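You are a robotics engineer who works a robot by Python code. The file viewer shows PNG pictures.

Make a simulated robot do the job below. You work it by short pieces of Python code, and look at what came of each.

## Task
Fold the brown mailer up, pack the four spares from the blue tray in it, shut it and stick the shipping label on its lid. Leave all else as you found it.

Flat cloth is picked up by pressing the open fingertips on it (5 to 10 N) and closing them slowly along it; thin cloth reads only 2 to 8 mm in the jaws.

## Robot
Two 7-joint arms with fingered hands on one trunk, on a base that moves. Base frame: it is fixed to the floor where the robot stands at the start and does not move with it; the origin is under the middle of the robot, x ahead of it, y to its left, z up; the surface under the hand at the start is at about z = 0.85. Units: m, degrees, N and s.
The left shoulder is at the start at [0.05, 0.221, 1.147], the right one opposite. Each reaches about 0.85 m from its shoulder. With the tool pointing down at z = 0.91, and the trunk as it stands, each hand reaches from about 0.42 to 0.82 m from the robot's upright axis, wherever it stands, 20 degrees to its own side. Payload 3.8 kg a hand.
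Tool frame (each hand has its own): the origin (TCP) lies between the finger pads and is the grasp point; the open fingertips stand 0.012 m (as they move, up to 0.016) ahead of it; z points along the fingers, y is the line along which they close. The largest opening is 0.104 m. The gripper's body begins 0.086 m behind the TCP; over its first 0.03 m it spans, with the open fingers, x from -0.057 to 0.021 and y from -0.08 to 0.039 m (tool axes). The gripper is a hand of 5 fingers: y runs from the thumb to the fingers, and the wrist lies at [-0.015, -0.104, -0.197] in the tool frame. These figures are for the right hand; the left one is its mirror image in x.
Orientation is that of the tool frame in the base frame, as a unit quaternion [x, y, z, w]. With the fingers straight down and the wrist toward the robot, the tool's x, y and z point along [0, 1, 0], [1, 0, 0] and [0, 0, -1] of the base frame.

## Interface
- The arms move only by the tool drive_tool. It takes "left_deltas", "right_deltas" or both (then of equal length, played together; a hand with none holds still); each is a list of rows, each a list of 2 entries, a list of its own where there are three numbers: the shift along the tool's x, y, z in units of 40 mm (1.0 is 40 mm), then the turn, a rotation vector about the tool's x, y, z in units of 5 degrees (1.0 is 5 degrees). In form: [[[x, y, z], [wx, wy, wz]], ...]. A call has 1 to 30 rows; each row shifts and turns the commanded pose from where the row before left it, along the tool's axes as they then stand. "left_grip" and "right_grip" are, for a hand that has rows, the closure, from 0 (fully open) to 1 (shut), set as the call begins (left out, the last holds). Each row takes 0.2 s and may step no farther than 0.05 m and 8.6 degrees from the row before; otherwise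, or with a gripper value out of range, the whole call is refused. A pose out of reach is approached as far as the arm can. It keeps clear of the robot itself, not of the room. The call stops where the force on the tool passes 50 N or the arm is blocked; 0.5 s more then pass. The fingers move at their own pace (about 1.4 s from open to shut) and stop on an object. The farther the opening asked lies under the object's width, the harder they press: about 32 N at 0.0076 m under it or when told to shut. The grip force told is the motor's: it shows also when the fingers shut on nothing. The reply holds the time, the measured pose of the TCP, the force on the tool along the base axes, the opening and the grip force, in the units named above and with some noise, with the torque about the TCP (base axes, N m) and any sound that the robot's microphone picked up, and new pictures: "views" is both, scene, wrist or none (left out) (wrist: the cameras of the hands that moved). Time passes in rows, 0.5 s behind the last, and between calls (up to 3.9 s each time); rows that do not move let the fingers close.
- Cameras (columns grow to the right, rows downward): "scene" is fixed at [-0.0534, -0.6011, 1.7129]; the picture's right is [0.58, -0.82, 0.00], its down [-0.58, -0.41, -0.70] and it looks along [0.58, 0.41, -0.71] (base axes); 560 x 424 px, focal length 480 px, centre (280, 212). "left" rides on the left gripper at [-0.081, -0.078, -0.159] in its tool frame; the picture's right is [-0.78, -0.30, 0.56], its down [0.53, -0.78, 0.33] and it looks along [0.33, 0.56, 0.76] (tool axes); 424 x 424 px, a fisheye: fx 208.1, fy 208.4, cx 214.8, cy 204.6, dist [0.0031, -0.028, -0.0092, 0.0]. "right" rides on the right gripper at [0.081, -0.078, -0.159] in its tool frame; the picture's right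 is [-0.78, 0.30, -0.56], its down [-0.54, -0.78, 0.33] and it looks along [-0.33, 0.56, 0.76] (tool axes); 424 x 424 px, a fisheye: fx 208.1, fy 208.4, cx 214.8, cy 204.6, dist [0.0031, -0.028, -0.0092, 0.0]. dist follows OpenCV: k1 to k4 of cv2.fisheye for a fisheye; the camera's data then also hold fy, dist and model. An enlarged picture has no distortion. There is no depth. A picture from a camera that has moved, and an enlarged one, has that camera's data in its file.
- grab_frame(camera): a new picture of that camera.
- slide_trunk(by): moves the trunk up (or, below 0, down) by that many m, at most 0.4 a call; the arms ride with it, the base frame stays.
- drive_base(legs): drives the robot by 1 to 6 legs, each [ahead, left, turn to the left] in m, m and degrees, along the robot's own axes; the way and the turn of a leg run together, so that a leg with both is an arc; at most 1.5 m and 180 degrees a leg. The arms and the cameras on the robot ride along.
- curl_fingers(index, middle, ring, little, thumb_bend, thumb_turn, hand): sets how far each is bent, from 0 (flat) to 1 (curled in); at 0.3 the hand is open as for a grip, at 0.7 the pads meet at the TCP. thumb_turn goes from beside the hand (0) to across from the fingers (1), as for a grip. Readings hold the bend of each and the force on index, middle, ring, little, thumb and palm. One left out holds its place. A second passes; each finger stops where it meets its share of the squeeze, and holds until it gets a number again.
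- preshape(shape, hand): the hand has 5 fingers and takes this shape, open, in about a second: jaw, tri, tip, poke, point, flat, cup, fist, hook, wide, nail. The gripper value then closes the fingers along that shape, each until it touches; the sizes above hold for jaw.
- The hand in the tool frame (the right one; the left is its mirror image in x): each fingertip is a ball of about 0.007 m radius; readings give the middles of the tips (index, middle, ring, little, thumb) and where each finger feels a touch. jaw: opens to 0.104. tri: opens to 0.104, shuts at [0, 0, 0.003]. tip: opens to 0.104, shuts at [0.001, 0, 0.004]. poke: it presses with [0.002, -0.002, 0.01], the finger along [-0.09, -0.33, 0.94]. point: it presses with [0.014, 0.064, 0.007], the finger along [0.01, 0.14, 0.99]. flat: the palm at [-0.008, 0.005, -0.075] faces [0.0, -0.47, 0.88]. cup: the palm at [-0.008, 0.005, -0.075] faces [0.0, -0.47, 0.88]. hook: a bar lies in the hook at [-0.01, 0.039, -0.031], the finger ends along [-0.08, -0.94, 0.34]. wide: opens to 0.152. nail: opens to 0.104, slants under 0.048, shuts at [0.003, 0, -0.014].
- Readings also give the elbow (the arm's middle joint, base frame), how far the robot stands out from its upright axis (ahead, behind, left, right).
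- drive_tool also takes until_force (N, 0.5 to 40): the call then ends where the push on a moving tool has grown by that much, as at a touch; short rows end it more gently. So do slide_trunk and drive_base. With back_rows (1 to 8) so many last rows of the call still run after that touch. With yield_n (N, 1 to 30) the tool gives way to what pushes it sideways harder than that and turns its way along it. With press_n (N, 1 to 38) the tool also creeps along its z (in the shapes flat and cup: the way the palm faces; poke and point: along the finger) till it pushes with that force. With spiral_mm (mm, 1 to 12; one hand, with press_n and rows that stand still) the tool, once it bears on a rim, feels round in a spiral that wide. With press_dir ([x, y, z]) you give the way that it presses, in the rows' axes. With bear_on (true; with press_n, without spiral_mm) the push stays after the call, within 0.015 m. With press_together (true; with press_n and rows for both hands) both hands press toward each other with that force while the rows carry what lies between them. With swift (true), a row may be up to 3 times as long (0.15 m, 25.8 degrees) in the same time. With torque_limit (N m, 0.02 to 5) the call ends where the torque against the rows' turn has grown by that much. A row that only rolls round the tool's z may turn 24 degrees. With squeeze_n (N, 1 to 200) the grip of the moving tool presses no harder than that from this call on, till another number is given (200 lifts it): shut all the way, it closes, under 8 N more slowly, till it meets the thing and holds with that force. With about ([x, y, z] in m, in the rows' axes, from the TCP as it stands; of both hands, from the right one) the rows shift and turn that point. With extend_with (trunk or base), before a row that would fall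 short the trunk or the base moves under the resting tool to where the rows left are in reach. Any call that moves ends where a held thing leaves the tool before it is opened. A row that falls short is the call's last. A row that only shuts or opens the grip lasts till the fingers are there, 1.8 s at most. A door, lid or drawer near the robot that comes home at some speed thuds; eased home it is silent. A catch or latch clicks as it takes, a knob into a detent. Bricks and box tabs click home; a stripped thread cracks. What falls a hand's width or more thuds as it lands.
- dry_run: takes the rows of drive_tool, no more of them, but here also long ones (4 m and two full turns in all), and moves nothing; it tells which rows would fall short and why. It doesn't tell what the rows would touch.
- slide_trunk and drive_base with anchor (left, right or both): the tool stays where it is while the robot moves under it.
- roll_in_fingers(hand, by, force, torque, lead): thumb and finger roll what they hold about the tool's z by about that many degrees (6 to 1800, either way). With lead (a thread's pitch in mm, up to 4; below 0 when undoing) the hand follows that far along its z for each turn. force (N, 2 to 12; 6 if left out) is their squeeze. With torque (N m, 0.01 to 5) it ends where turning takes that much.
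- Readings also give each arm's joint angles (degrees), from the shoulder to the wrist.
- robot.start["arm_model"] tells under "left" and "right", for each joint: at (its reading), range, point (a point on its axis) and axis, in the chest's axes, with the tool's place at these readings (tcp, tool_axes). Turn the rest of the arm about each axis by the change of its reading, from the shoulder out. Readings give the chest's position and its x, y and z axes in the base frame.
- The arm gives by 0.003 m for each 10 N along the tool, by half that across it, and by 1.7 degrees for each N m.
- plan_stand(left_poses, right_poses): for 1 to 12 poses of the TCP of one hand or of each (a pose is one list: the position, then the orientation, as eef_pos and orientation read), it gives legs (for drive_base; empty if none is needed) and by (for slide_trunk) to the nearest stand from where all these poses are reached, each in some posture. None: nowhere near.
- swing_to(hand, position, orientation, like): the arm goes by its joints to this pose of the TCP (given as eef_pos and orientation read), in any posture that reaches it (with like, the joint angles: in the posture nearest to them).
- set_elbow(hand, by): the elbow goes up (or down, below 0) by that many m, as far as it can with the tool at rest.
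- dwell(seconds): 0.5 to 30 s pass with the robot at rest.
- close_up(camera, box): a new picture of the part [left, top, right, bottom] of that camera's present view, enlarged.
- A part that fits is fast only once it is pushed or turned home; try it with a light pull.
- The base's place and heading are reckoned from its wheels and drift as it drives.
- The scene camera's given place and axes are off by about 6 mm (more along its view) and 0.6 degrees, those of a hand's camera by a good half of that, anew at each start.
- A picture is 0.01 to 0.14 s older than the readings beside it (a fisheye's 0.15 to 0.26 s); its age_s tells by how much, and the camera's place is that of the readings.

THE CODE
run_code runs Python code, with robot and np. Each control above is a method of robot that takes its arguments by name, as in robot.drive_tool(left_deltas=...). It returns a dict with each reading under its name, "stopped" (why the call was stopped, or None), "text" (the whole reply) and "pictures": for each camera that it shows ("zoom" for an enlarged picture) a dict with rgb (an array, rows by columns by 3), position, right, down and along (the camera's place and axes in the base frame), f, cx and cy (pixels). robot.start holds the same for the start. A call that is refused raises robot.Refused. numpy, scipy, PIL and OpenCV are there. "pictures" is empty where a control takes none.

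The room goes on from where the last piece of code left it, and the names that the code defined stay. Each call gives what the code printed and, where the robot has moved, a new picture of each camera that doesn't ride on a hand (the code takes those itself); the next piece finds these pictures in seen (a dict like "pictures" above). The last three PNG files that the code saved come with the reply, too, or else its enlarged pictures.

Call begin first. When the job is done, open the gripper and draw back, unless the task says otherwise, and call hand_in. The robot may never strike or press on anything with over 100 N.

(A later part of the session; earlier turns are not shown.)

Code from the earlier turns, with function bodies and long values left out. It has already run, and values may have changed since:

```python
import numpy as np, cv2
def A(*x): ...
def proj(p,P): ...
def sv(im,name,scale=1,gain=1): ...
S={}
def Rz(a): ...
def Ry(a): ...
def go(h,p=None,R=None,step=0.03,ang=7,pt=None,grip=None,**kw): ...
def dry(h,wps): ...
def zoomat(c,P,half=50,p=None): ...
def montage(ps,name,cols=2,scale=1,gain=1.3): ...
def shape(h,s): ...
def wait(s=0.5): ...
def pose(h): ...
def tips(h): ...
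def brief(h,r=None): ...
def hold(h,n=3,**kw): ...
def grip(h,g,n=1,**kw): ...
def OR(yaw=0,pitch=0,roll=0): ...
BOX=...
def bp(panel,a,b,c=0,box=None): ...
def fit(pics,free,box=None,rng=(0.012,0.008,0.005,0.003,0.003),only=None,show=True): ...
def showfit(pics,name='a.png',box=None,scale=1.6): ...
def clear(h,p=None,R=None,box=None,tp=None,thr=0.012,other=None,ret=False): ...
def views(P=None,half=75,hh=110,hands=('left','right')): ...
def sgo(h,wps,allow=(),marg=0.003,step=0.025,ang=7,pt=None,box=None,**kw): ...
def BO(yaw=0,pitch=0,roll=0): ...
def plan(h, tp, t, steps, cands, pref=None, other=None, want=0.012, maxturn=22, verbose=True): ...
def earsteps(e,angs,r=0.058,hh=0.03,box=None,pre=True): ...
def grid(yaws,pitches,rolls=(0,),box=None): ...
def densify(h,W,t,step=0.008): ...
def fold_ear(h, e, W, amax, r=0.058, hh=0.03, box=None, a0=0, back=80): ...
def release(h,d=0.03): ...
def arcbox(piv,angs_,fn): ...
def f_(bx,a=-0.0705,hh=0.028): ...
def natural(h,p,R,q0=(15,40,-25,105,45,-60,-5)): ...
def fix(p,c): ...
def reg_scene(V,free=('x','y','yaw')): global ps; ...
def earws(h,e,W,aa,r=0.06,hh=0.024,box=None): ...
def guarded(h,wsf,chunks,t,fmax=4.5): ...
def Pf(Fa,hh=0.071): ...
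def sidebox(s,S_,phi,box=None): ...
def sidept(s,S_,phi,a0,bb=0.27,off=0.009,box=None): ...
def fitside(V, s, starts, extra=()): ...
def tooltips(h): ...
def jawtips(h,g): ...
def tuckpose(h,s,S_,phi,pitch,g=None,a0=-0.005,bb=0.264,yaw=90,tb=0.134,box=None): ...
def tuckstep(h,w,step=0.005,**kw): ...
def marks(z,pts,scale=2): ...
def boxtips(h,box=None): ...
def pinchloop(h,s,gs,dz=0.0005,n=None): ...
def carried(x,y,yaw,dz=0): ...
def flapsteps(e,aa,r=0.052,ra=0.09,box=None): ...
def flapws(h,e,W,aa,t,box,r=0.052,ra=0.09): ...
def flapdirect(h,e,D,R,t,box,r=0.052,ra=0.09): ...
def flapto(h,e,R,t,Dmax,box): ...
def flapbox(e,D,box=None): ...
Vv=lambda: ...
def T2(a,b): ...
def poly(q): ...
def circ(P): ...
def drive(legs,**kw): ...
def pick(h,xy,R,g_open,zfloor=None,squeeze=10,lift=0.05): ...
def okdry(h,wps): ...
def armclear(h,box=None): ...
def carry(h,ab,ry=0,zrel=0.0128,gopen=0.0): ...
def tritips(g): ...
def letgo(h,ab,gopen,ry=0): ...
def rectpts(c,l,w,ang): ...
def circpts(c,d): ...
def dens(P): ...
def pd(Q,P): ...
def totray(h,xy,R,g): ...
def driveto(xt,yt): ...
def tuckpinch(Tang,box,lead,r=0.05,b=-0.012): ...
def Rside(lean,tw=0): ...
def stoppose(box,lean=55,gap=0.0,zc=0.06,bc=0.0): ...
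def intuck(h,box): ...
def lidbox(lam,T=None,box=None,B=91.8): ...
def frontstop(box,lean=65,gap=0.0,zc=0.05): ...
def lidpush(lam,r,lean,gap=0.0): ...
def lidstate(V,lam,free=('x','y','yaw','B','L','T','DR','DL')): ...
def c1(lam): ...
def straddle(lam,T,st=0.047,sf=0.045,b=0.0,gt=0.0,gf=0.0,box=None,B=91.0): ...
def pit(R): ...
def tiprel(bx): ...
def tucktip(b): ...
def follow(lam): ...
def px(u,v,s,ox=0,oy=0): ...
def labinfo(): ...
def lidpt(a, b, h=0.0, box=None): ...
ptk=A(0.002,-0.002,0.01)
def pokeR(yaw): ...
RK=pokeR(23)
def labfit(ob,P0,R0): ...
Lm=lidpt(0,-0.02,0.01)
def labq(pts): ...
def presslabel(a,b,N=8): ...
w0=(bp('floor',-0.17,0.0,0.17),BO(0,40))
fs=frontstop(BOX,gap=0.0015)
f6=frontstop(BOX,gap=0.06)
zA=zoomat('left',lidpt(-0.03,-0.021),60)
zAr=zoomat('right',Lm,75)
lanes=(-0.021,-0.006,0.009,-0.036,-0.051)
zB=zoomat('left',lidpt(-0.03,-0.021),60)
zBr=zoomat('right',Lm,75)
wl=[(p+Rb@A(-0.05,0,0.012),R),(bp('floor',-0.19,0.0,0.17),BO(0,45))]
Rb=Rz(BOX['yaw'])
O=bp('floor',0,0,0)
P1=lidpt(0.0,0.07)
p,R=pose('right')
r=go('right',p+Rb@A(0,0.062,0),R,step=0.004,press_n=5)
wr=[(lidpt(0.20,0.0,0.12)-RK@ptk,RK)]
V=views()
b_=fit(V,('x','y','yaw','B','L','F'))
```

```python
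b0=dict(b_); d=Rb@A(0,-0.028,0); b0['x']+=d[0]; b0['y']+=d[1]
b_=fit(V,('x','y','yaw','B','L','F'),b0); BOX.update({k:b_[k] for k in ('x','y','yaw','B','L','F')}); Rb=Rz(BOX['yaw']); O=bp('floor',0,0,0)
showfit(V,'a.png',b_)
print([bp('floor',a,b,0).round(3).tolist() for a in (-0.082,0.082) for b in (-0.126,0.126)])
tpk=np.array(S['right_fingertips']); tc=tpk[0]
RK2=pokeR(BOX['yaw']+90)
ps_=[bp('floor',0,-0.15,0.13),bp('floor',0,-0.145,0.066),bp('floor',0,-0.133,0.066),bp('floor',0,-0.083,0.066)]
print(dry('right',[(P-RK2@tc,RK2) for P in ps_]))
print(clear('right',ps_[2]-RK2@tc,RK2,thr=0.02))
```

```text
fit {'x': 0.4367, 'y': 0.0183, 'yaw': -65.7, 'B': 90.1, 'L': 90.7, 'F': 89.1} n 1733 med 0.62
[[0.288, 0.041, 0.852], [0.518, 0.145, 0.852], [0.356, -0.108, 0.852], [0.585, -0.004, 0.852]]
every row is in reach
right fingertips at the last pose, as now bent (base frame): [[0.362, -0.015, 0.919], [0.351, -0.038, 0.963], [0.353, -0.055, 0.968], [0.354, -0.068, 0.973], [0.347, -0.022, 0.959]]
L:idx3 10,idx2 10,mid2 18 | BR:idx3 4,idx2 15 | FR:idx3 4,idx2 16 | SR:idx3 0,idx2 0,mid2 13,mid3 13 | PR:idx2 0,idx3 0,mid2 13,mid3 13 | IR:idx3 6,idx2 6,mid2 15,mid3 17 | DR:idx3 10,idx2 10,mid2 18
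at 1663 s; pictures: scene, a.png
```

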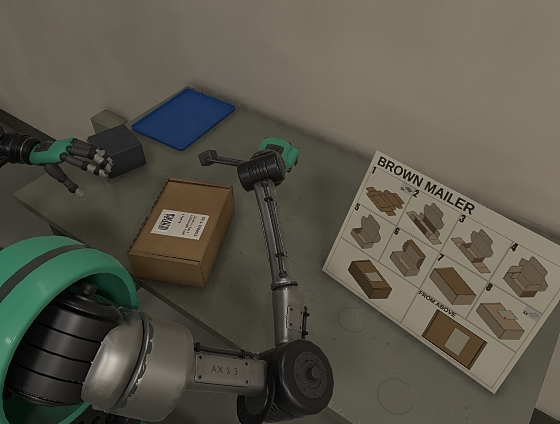

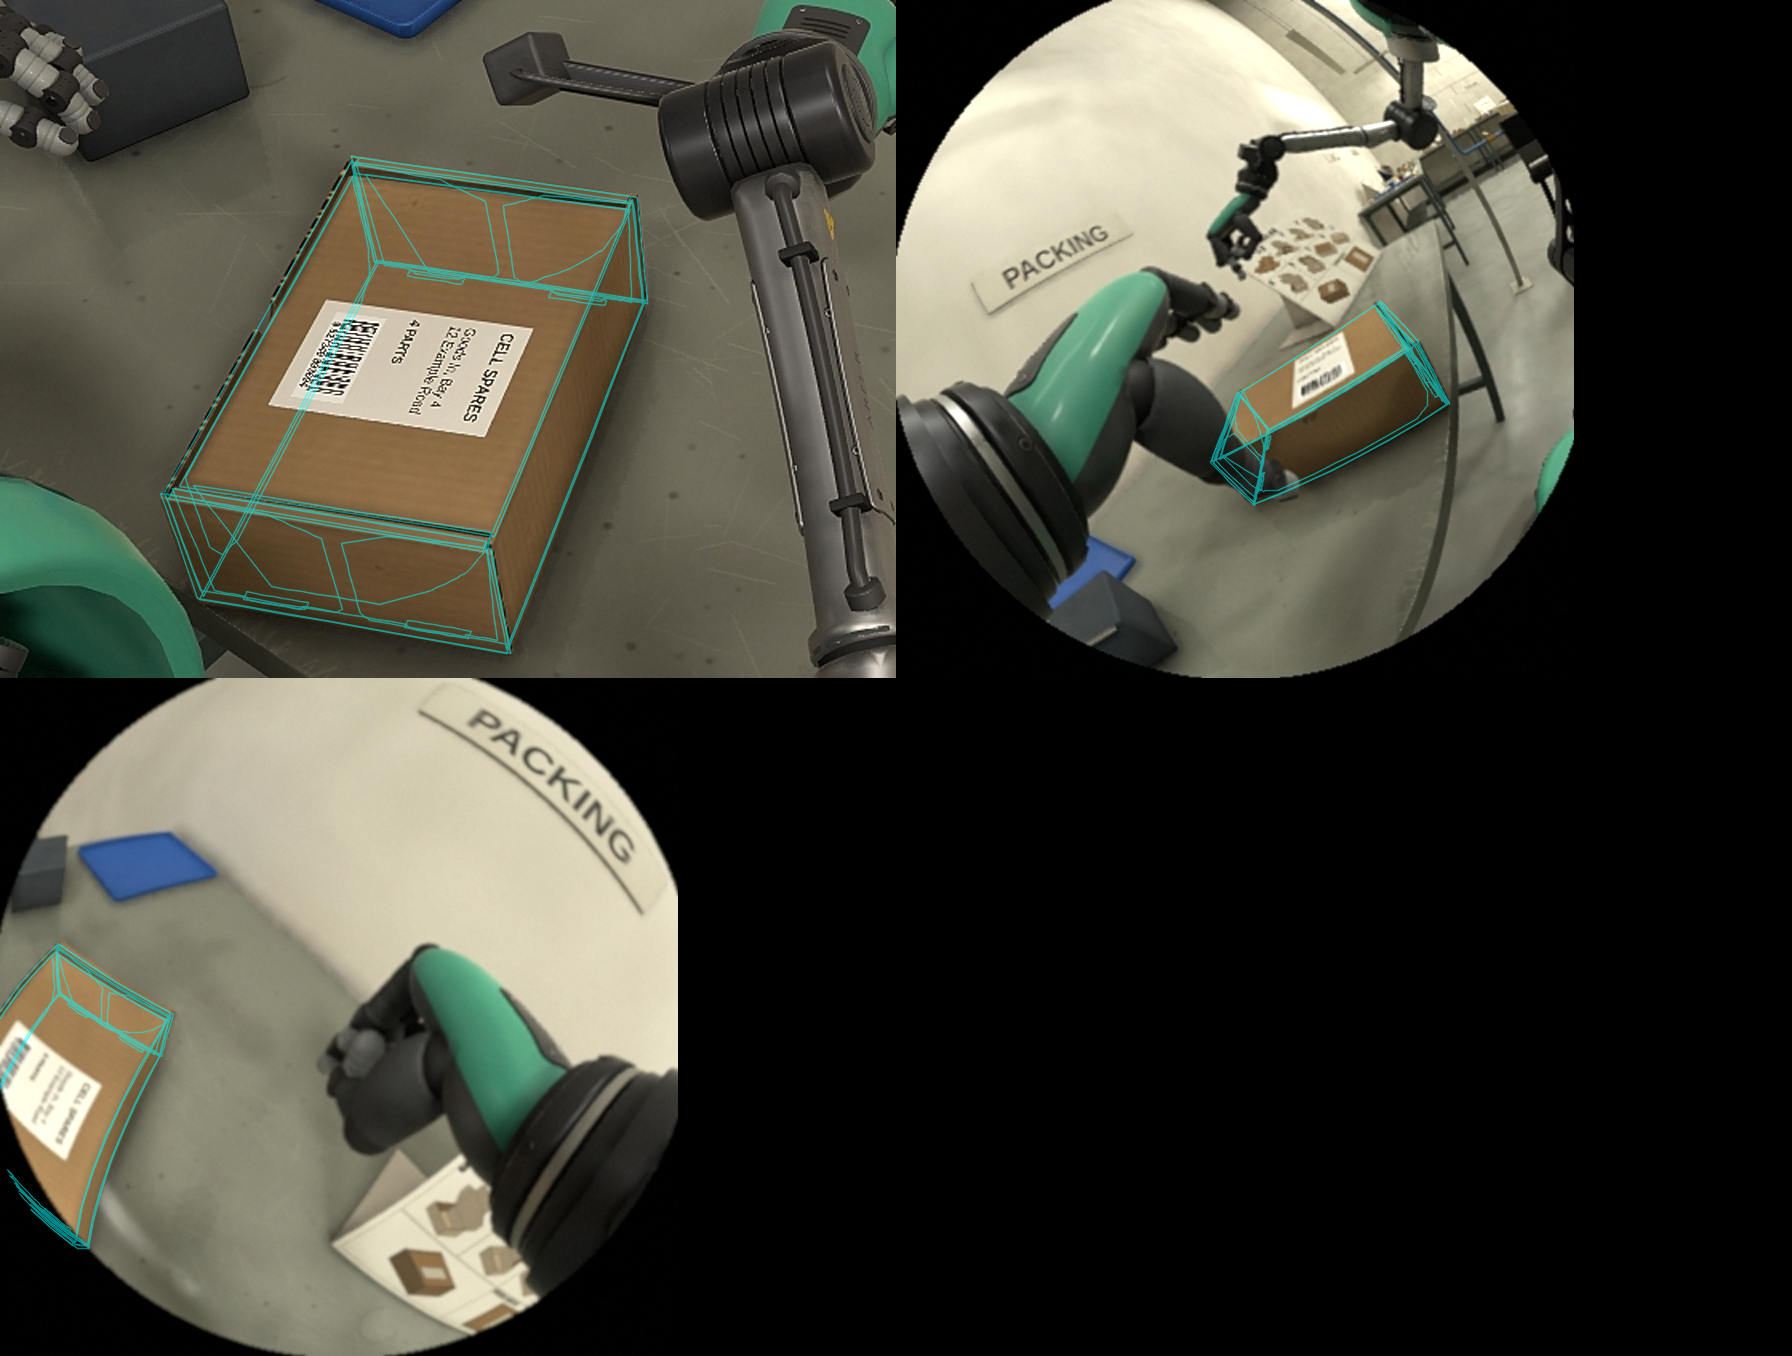

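```python
RK3=Rz(BOX['yaw']+90)@Ry(-12)@Rz(-BOX['yaw']-90)@RK2
ps_=[bp('floor',0.10,-0.10,0.16),bp('floor',0.005,-0.150,0.12),bp('floor',0.005,-0.146,0.064),bp('floor',0.005,-0.083,0.064)]
w=[(P-RK3@tc,RK3) for P in ps_]
okdry('right',w); print(clear('right',*w[2],thr=0.02))
sgo('right',w[:3],step=0.02,until_force=5)
r=go('right',*w[3],step=0.004,until_force=6); print(r['stopped'])
go('right',w[3][0]+Rb@A(0,-0.015,0),RK3,step=0.008)
d=Rb@A(0,0.05,0); BOX['x']+=d[0]; BOX['y']+=d[1]
p,R=pose('right')
wr=[(p+A(0,0,0.07),R),(A(0.42,-0.20,1.08),OR(20,25))]; okdry('right',wr); sgo('right',wr,allow=('SR','PR')); wait(0.5)
V=views(); b_=fit(V,('x','y','yaw','B','L','F')); BOX.update({k:b_[k] for k in ('x','y','yaw','B','L','F')}); Rb=Rz(BOX['yaw']); O=bp('floor',0,0,0)
print([bp('floor',a,b,0).round(3).tolist() for a in (-0.082,0.082) for b in (-0.126,0.126)])
showfit(V,'a.png',b_)
```

```text
BR:idx3 16 | FR:idx3 18 | SR:idx3 13,idx2 16 | PR:idx3 16,idx2 16 | IR:idx3 19
r p [ 0.3068 -0.0519  0.9196] z [ 0.44  0.29 -0.85] y [0.79 0.32 0.52] F [0.5, 0.2, 0.0] w 0.0 ff [0.0, 0.0, 0.0, 0.1, 0.0] J [-20, 29, -39, 128, -40, -38, 58]
r p [ 0.3649 -0.0217  0.92  ] z [ 0.44  0.3  -0.85] y [0.79 0.33 0.52] F [-0.5, -0.4, 0.9] w 0.0 ff [1.2, 0.1, 0.1, 0.0, 0.0] J [-7, 24, -40, 119, -31, -39, 53]
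None
r p [ 0.3524 -0.0293  0.9204] z [ 0.44  0.3  -0.85] y [0.79 0.33 0.52] F [0.3, -0.4, -0.1] w 0.0 ff [0.1, 0.1, 0.0, 0.0, 0.0] J [-10, 25, -40, 121, -33, -39, 54]
r p [ 0.4208 -0.1992  1.0796] z [ 0.4   0.14 -0.91] y [0.85 0.31 0.42] F [0.0, -0.7, 0.1] w 0.0 ff [0.0, 0.0, 0.0, 0.0, 0.0] J [-3, 56, -9, 141, 19, -59, 42]
fit {'x': 0.4841, 'y': 0.0441, 'yaw': -63.8, 'B': 88.8, 'L': 92.6, 'F': 89.8} n 1850 med 0.87
[[0.335, 0.062, 0.852], [0.561, 0.173, 0.852], [0.407, -0.085, 0.852], [0.633, 0.026, 0.852]]
at 1688 s; pictures: scene, a.png
```

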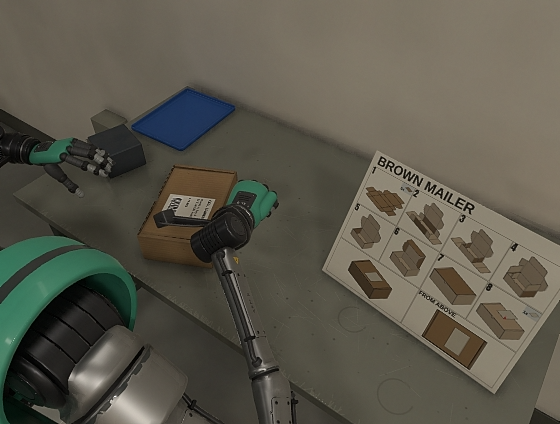

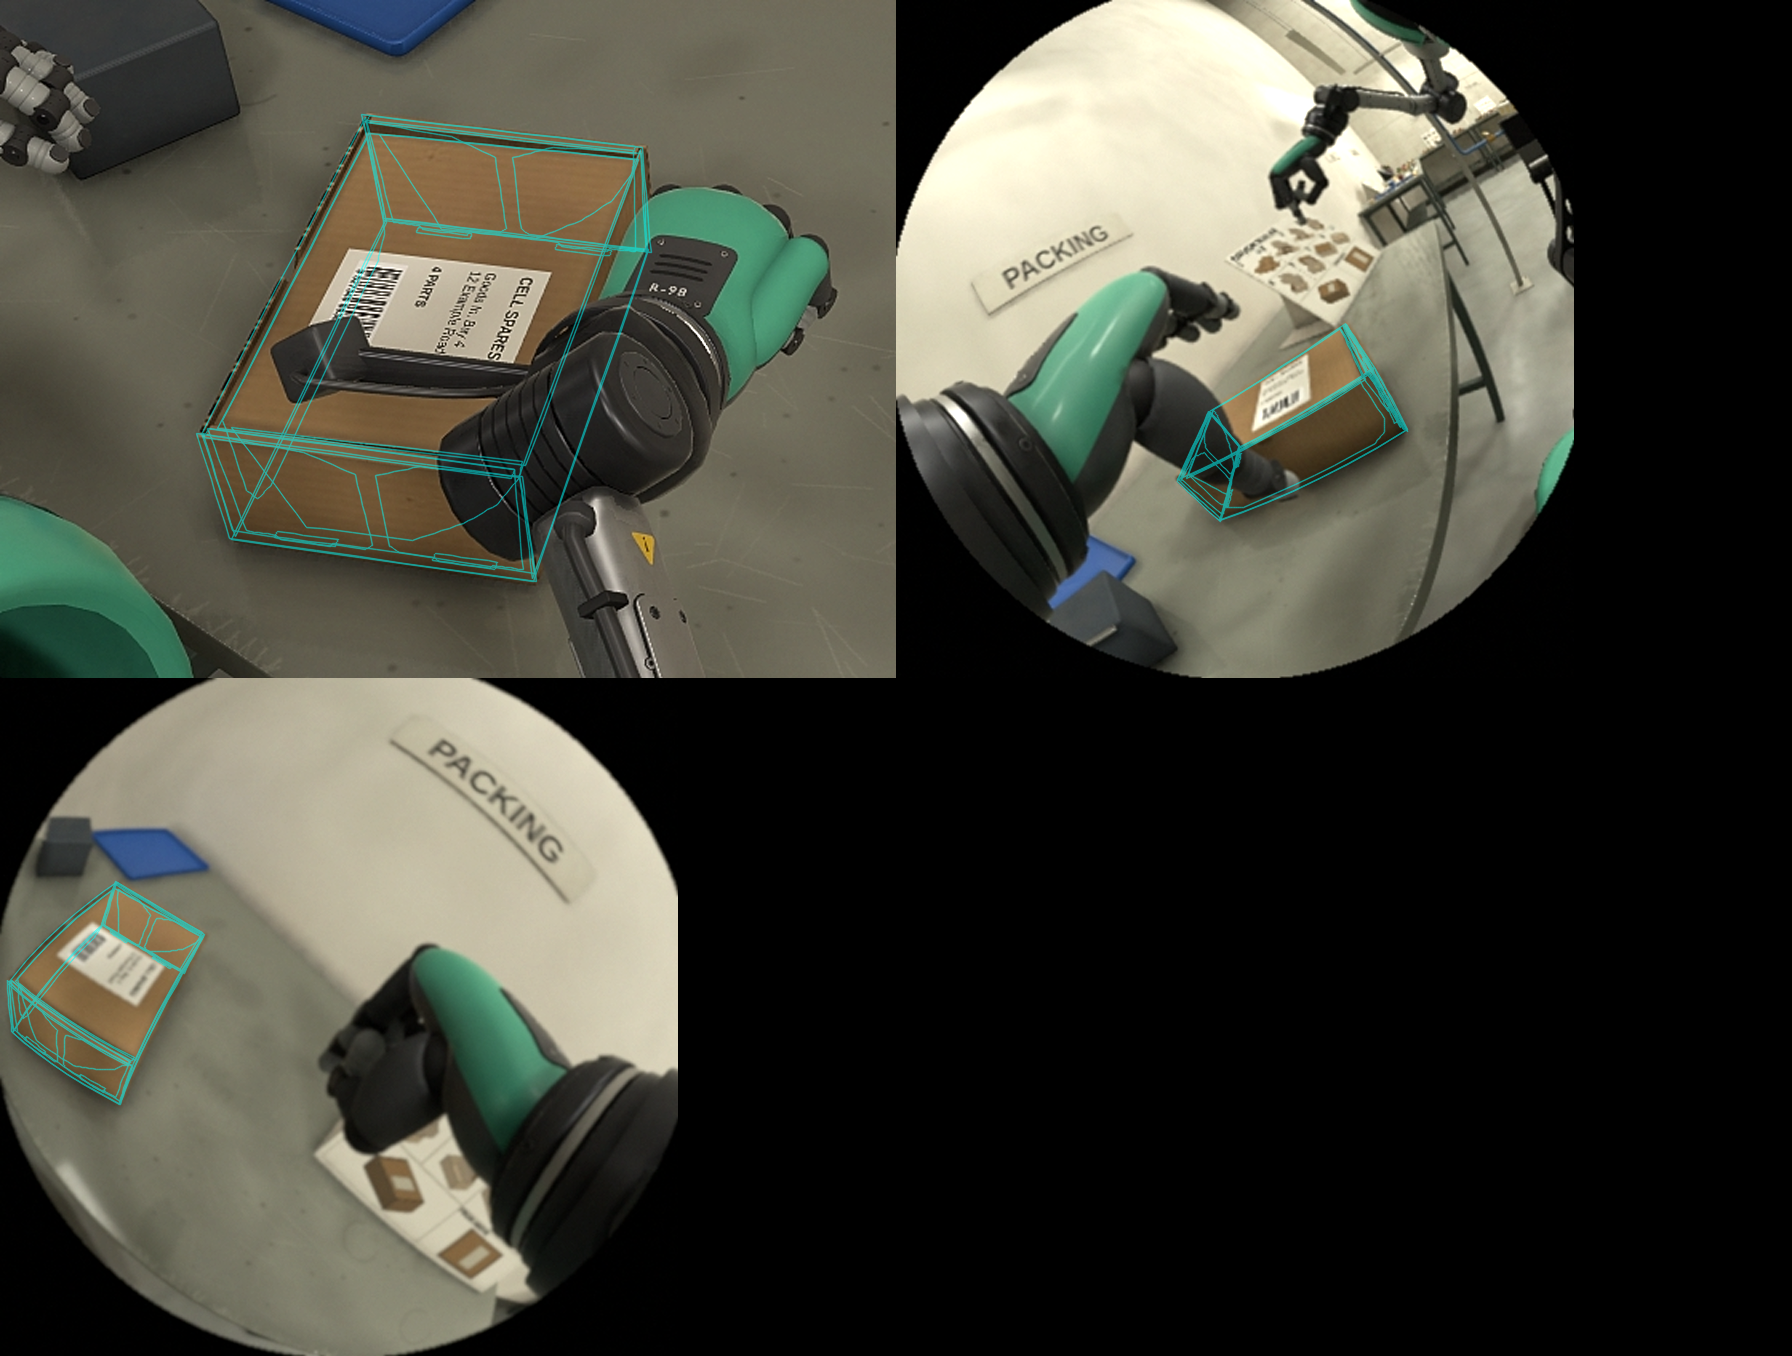

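```python
shape('right','jaw'); grip('right',0.0,3,squeeze_n=200)
grip('left',0.0,2)
p,R=pose('left'); wl=[(p+A(0,0.02,0.08),R)]; okdry('left',wl); sgo('left',wl)
r=robot.drive_base(legs=[[-0.16,0,0]]); print(r['stopped'],r['robot x, y, heading'],r['left_eef_pos'],r['right_eef_pos'],r['left_grip_width'],r['right_grip_width'])
r=robot.dwell(seconds=20)
sc=robot.grab_frame(camera='scene')['pictures']['scene']
u,v=np.ravel(proj(sc,bp('floor',0,0,0.05)))[:2]
zf=robot.close_up(camera='scene',box=[int(u-68),int(v-56),int(u+68),int(v+56)])['pictures']['zoom']
montage([robot.start['pictures']['scene'],sc],'a.png',cols=2,scale=1.7,gain=1.3)
sv(zf['rgb'],'b.png',2.2,1.4)
```

```text
r p [ 0.4208 -0.199   1.0794] z [ 0.4   0.14 -0.91] y [0.85 0.3  0.42] F [0.2, -0.2, 0.7] w 0.1019 ff [0.0, 0.1, 0.1, 0.1, 0.1] J [-3, 55, -9, 142, 19, -59, 42]
l p [0.3423 0.1852 1.0221] z [ 0.28 -0.65 -0.71] y [ 0.28 -0.65  0.71] F [0.5, 0.7, 0.1] w 0.0971 ff [0.1, 0.1, 0.0, 0.0, 0.1] J [4, 37, 2, 95, 117, -76, -80]
l p [0.3435 0.2053 1.1005] z [ 0.28 -0.65 -0.71] y [ 0.28 -0.65  0.71] F [-0.2, -0.2, 0.4] w 0.0971 ff [0.0, 0.1, 0.0, 0.0, 0.1] J [8, 42, 6, 100, 120, -77, -70]
None [-0.1992, -0.1048, 9.1] [0.1876, 0.1786, 1.1] [0.2654, -0.2256, 1.0796] 0.0971 0.1019
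at 1717 s; pictures: scene, a.png, b.png
```

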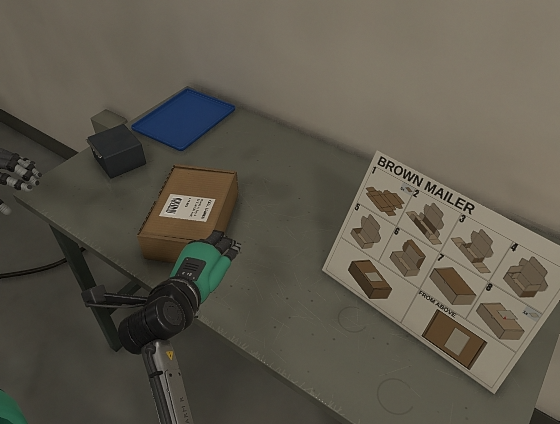

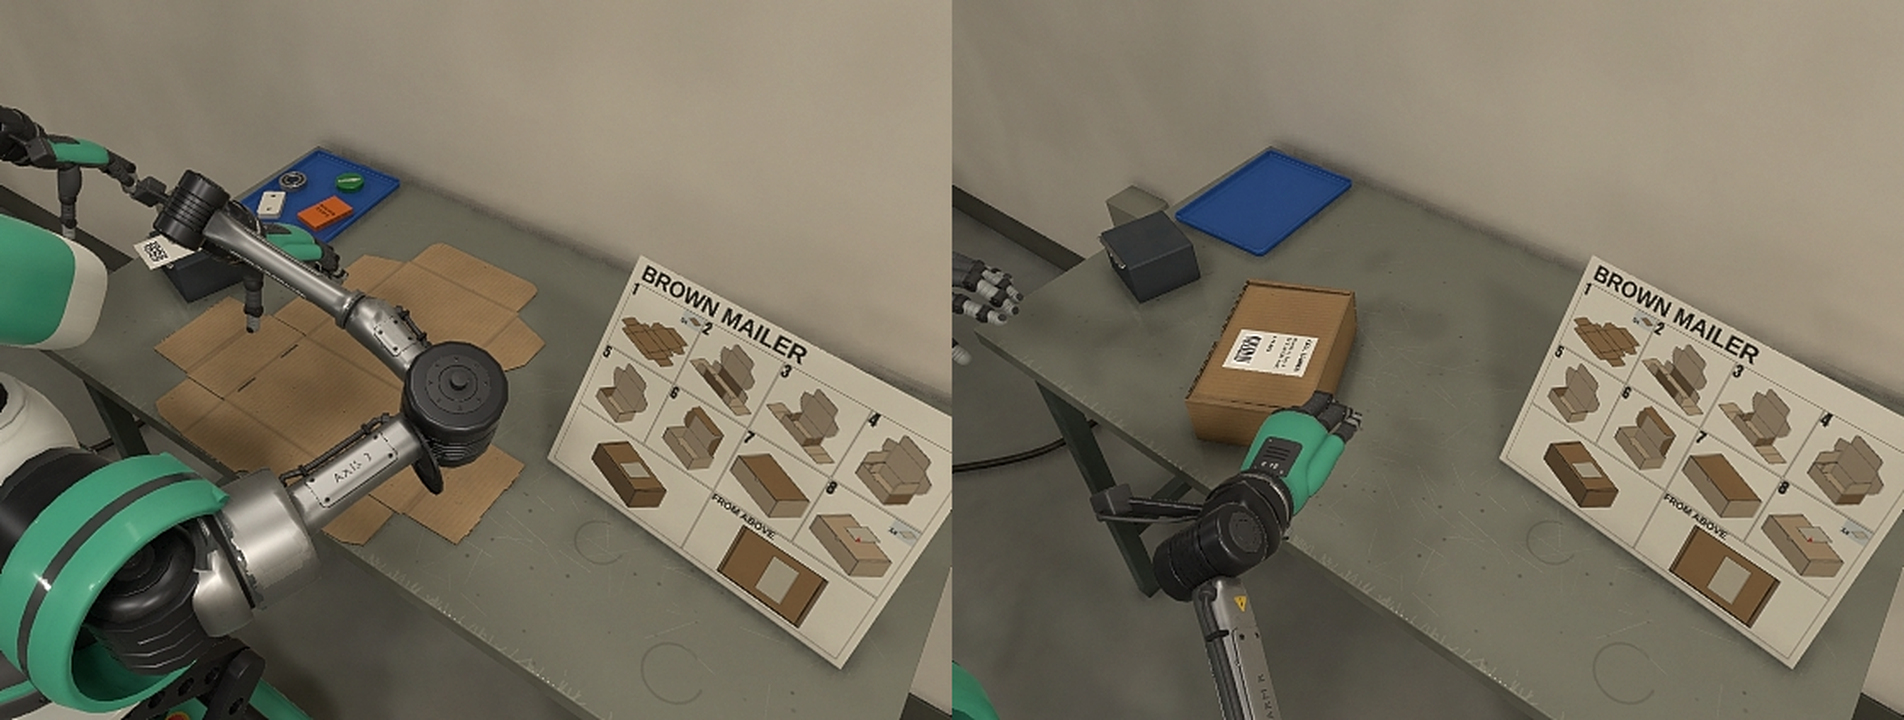

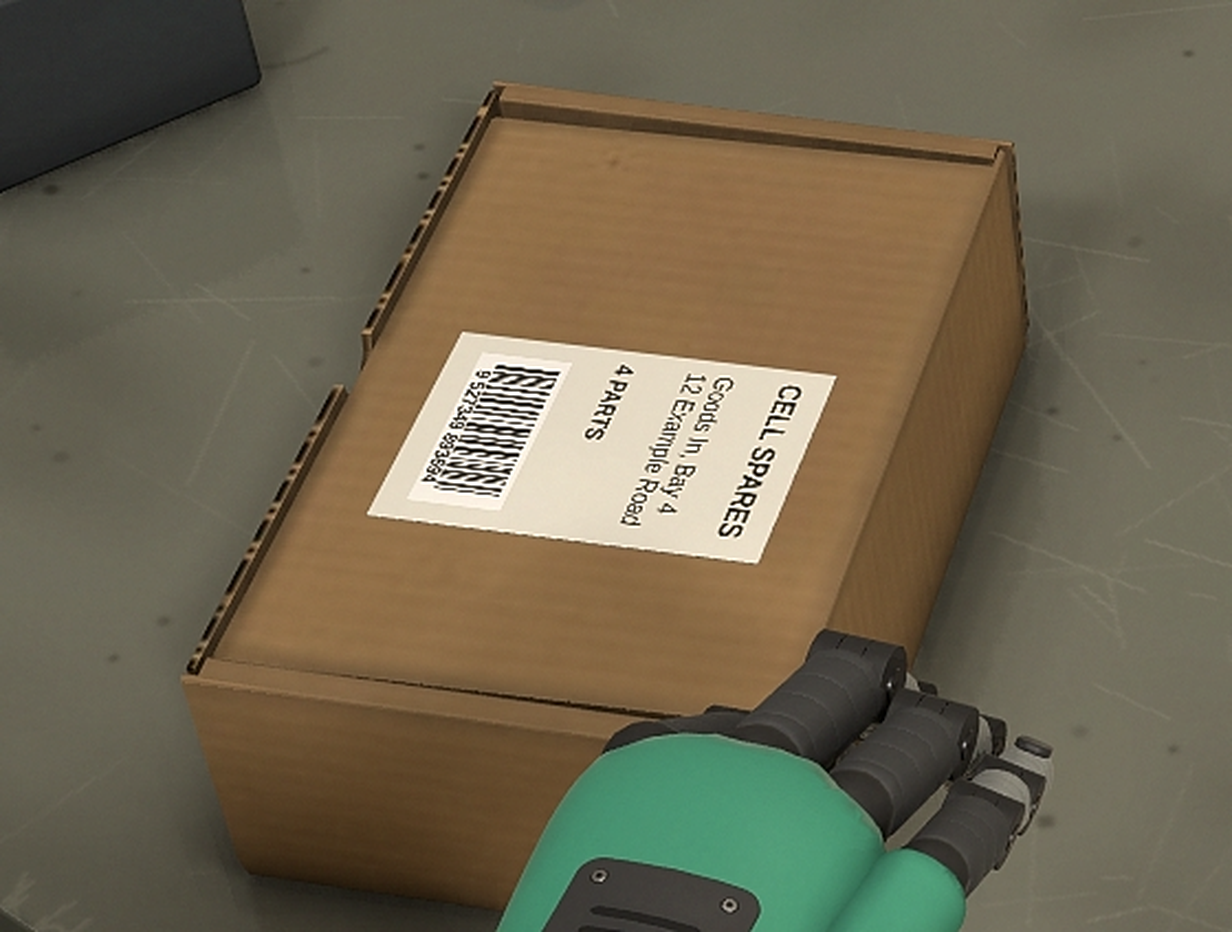

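Request:
hand_in()

```text
Handed in.
```

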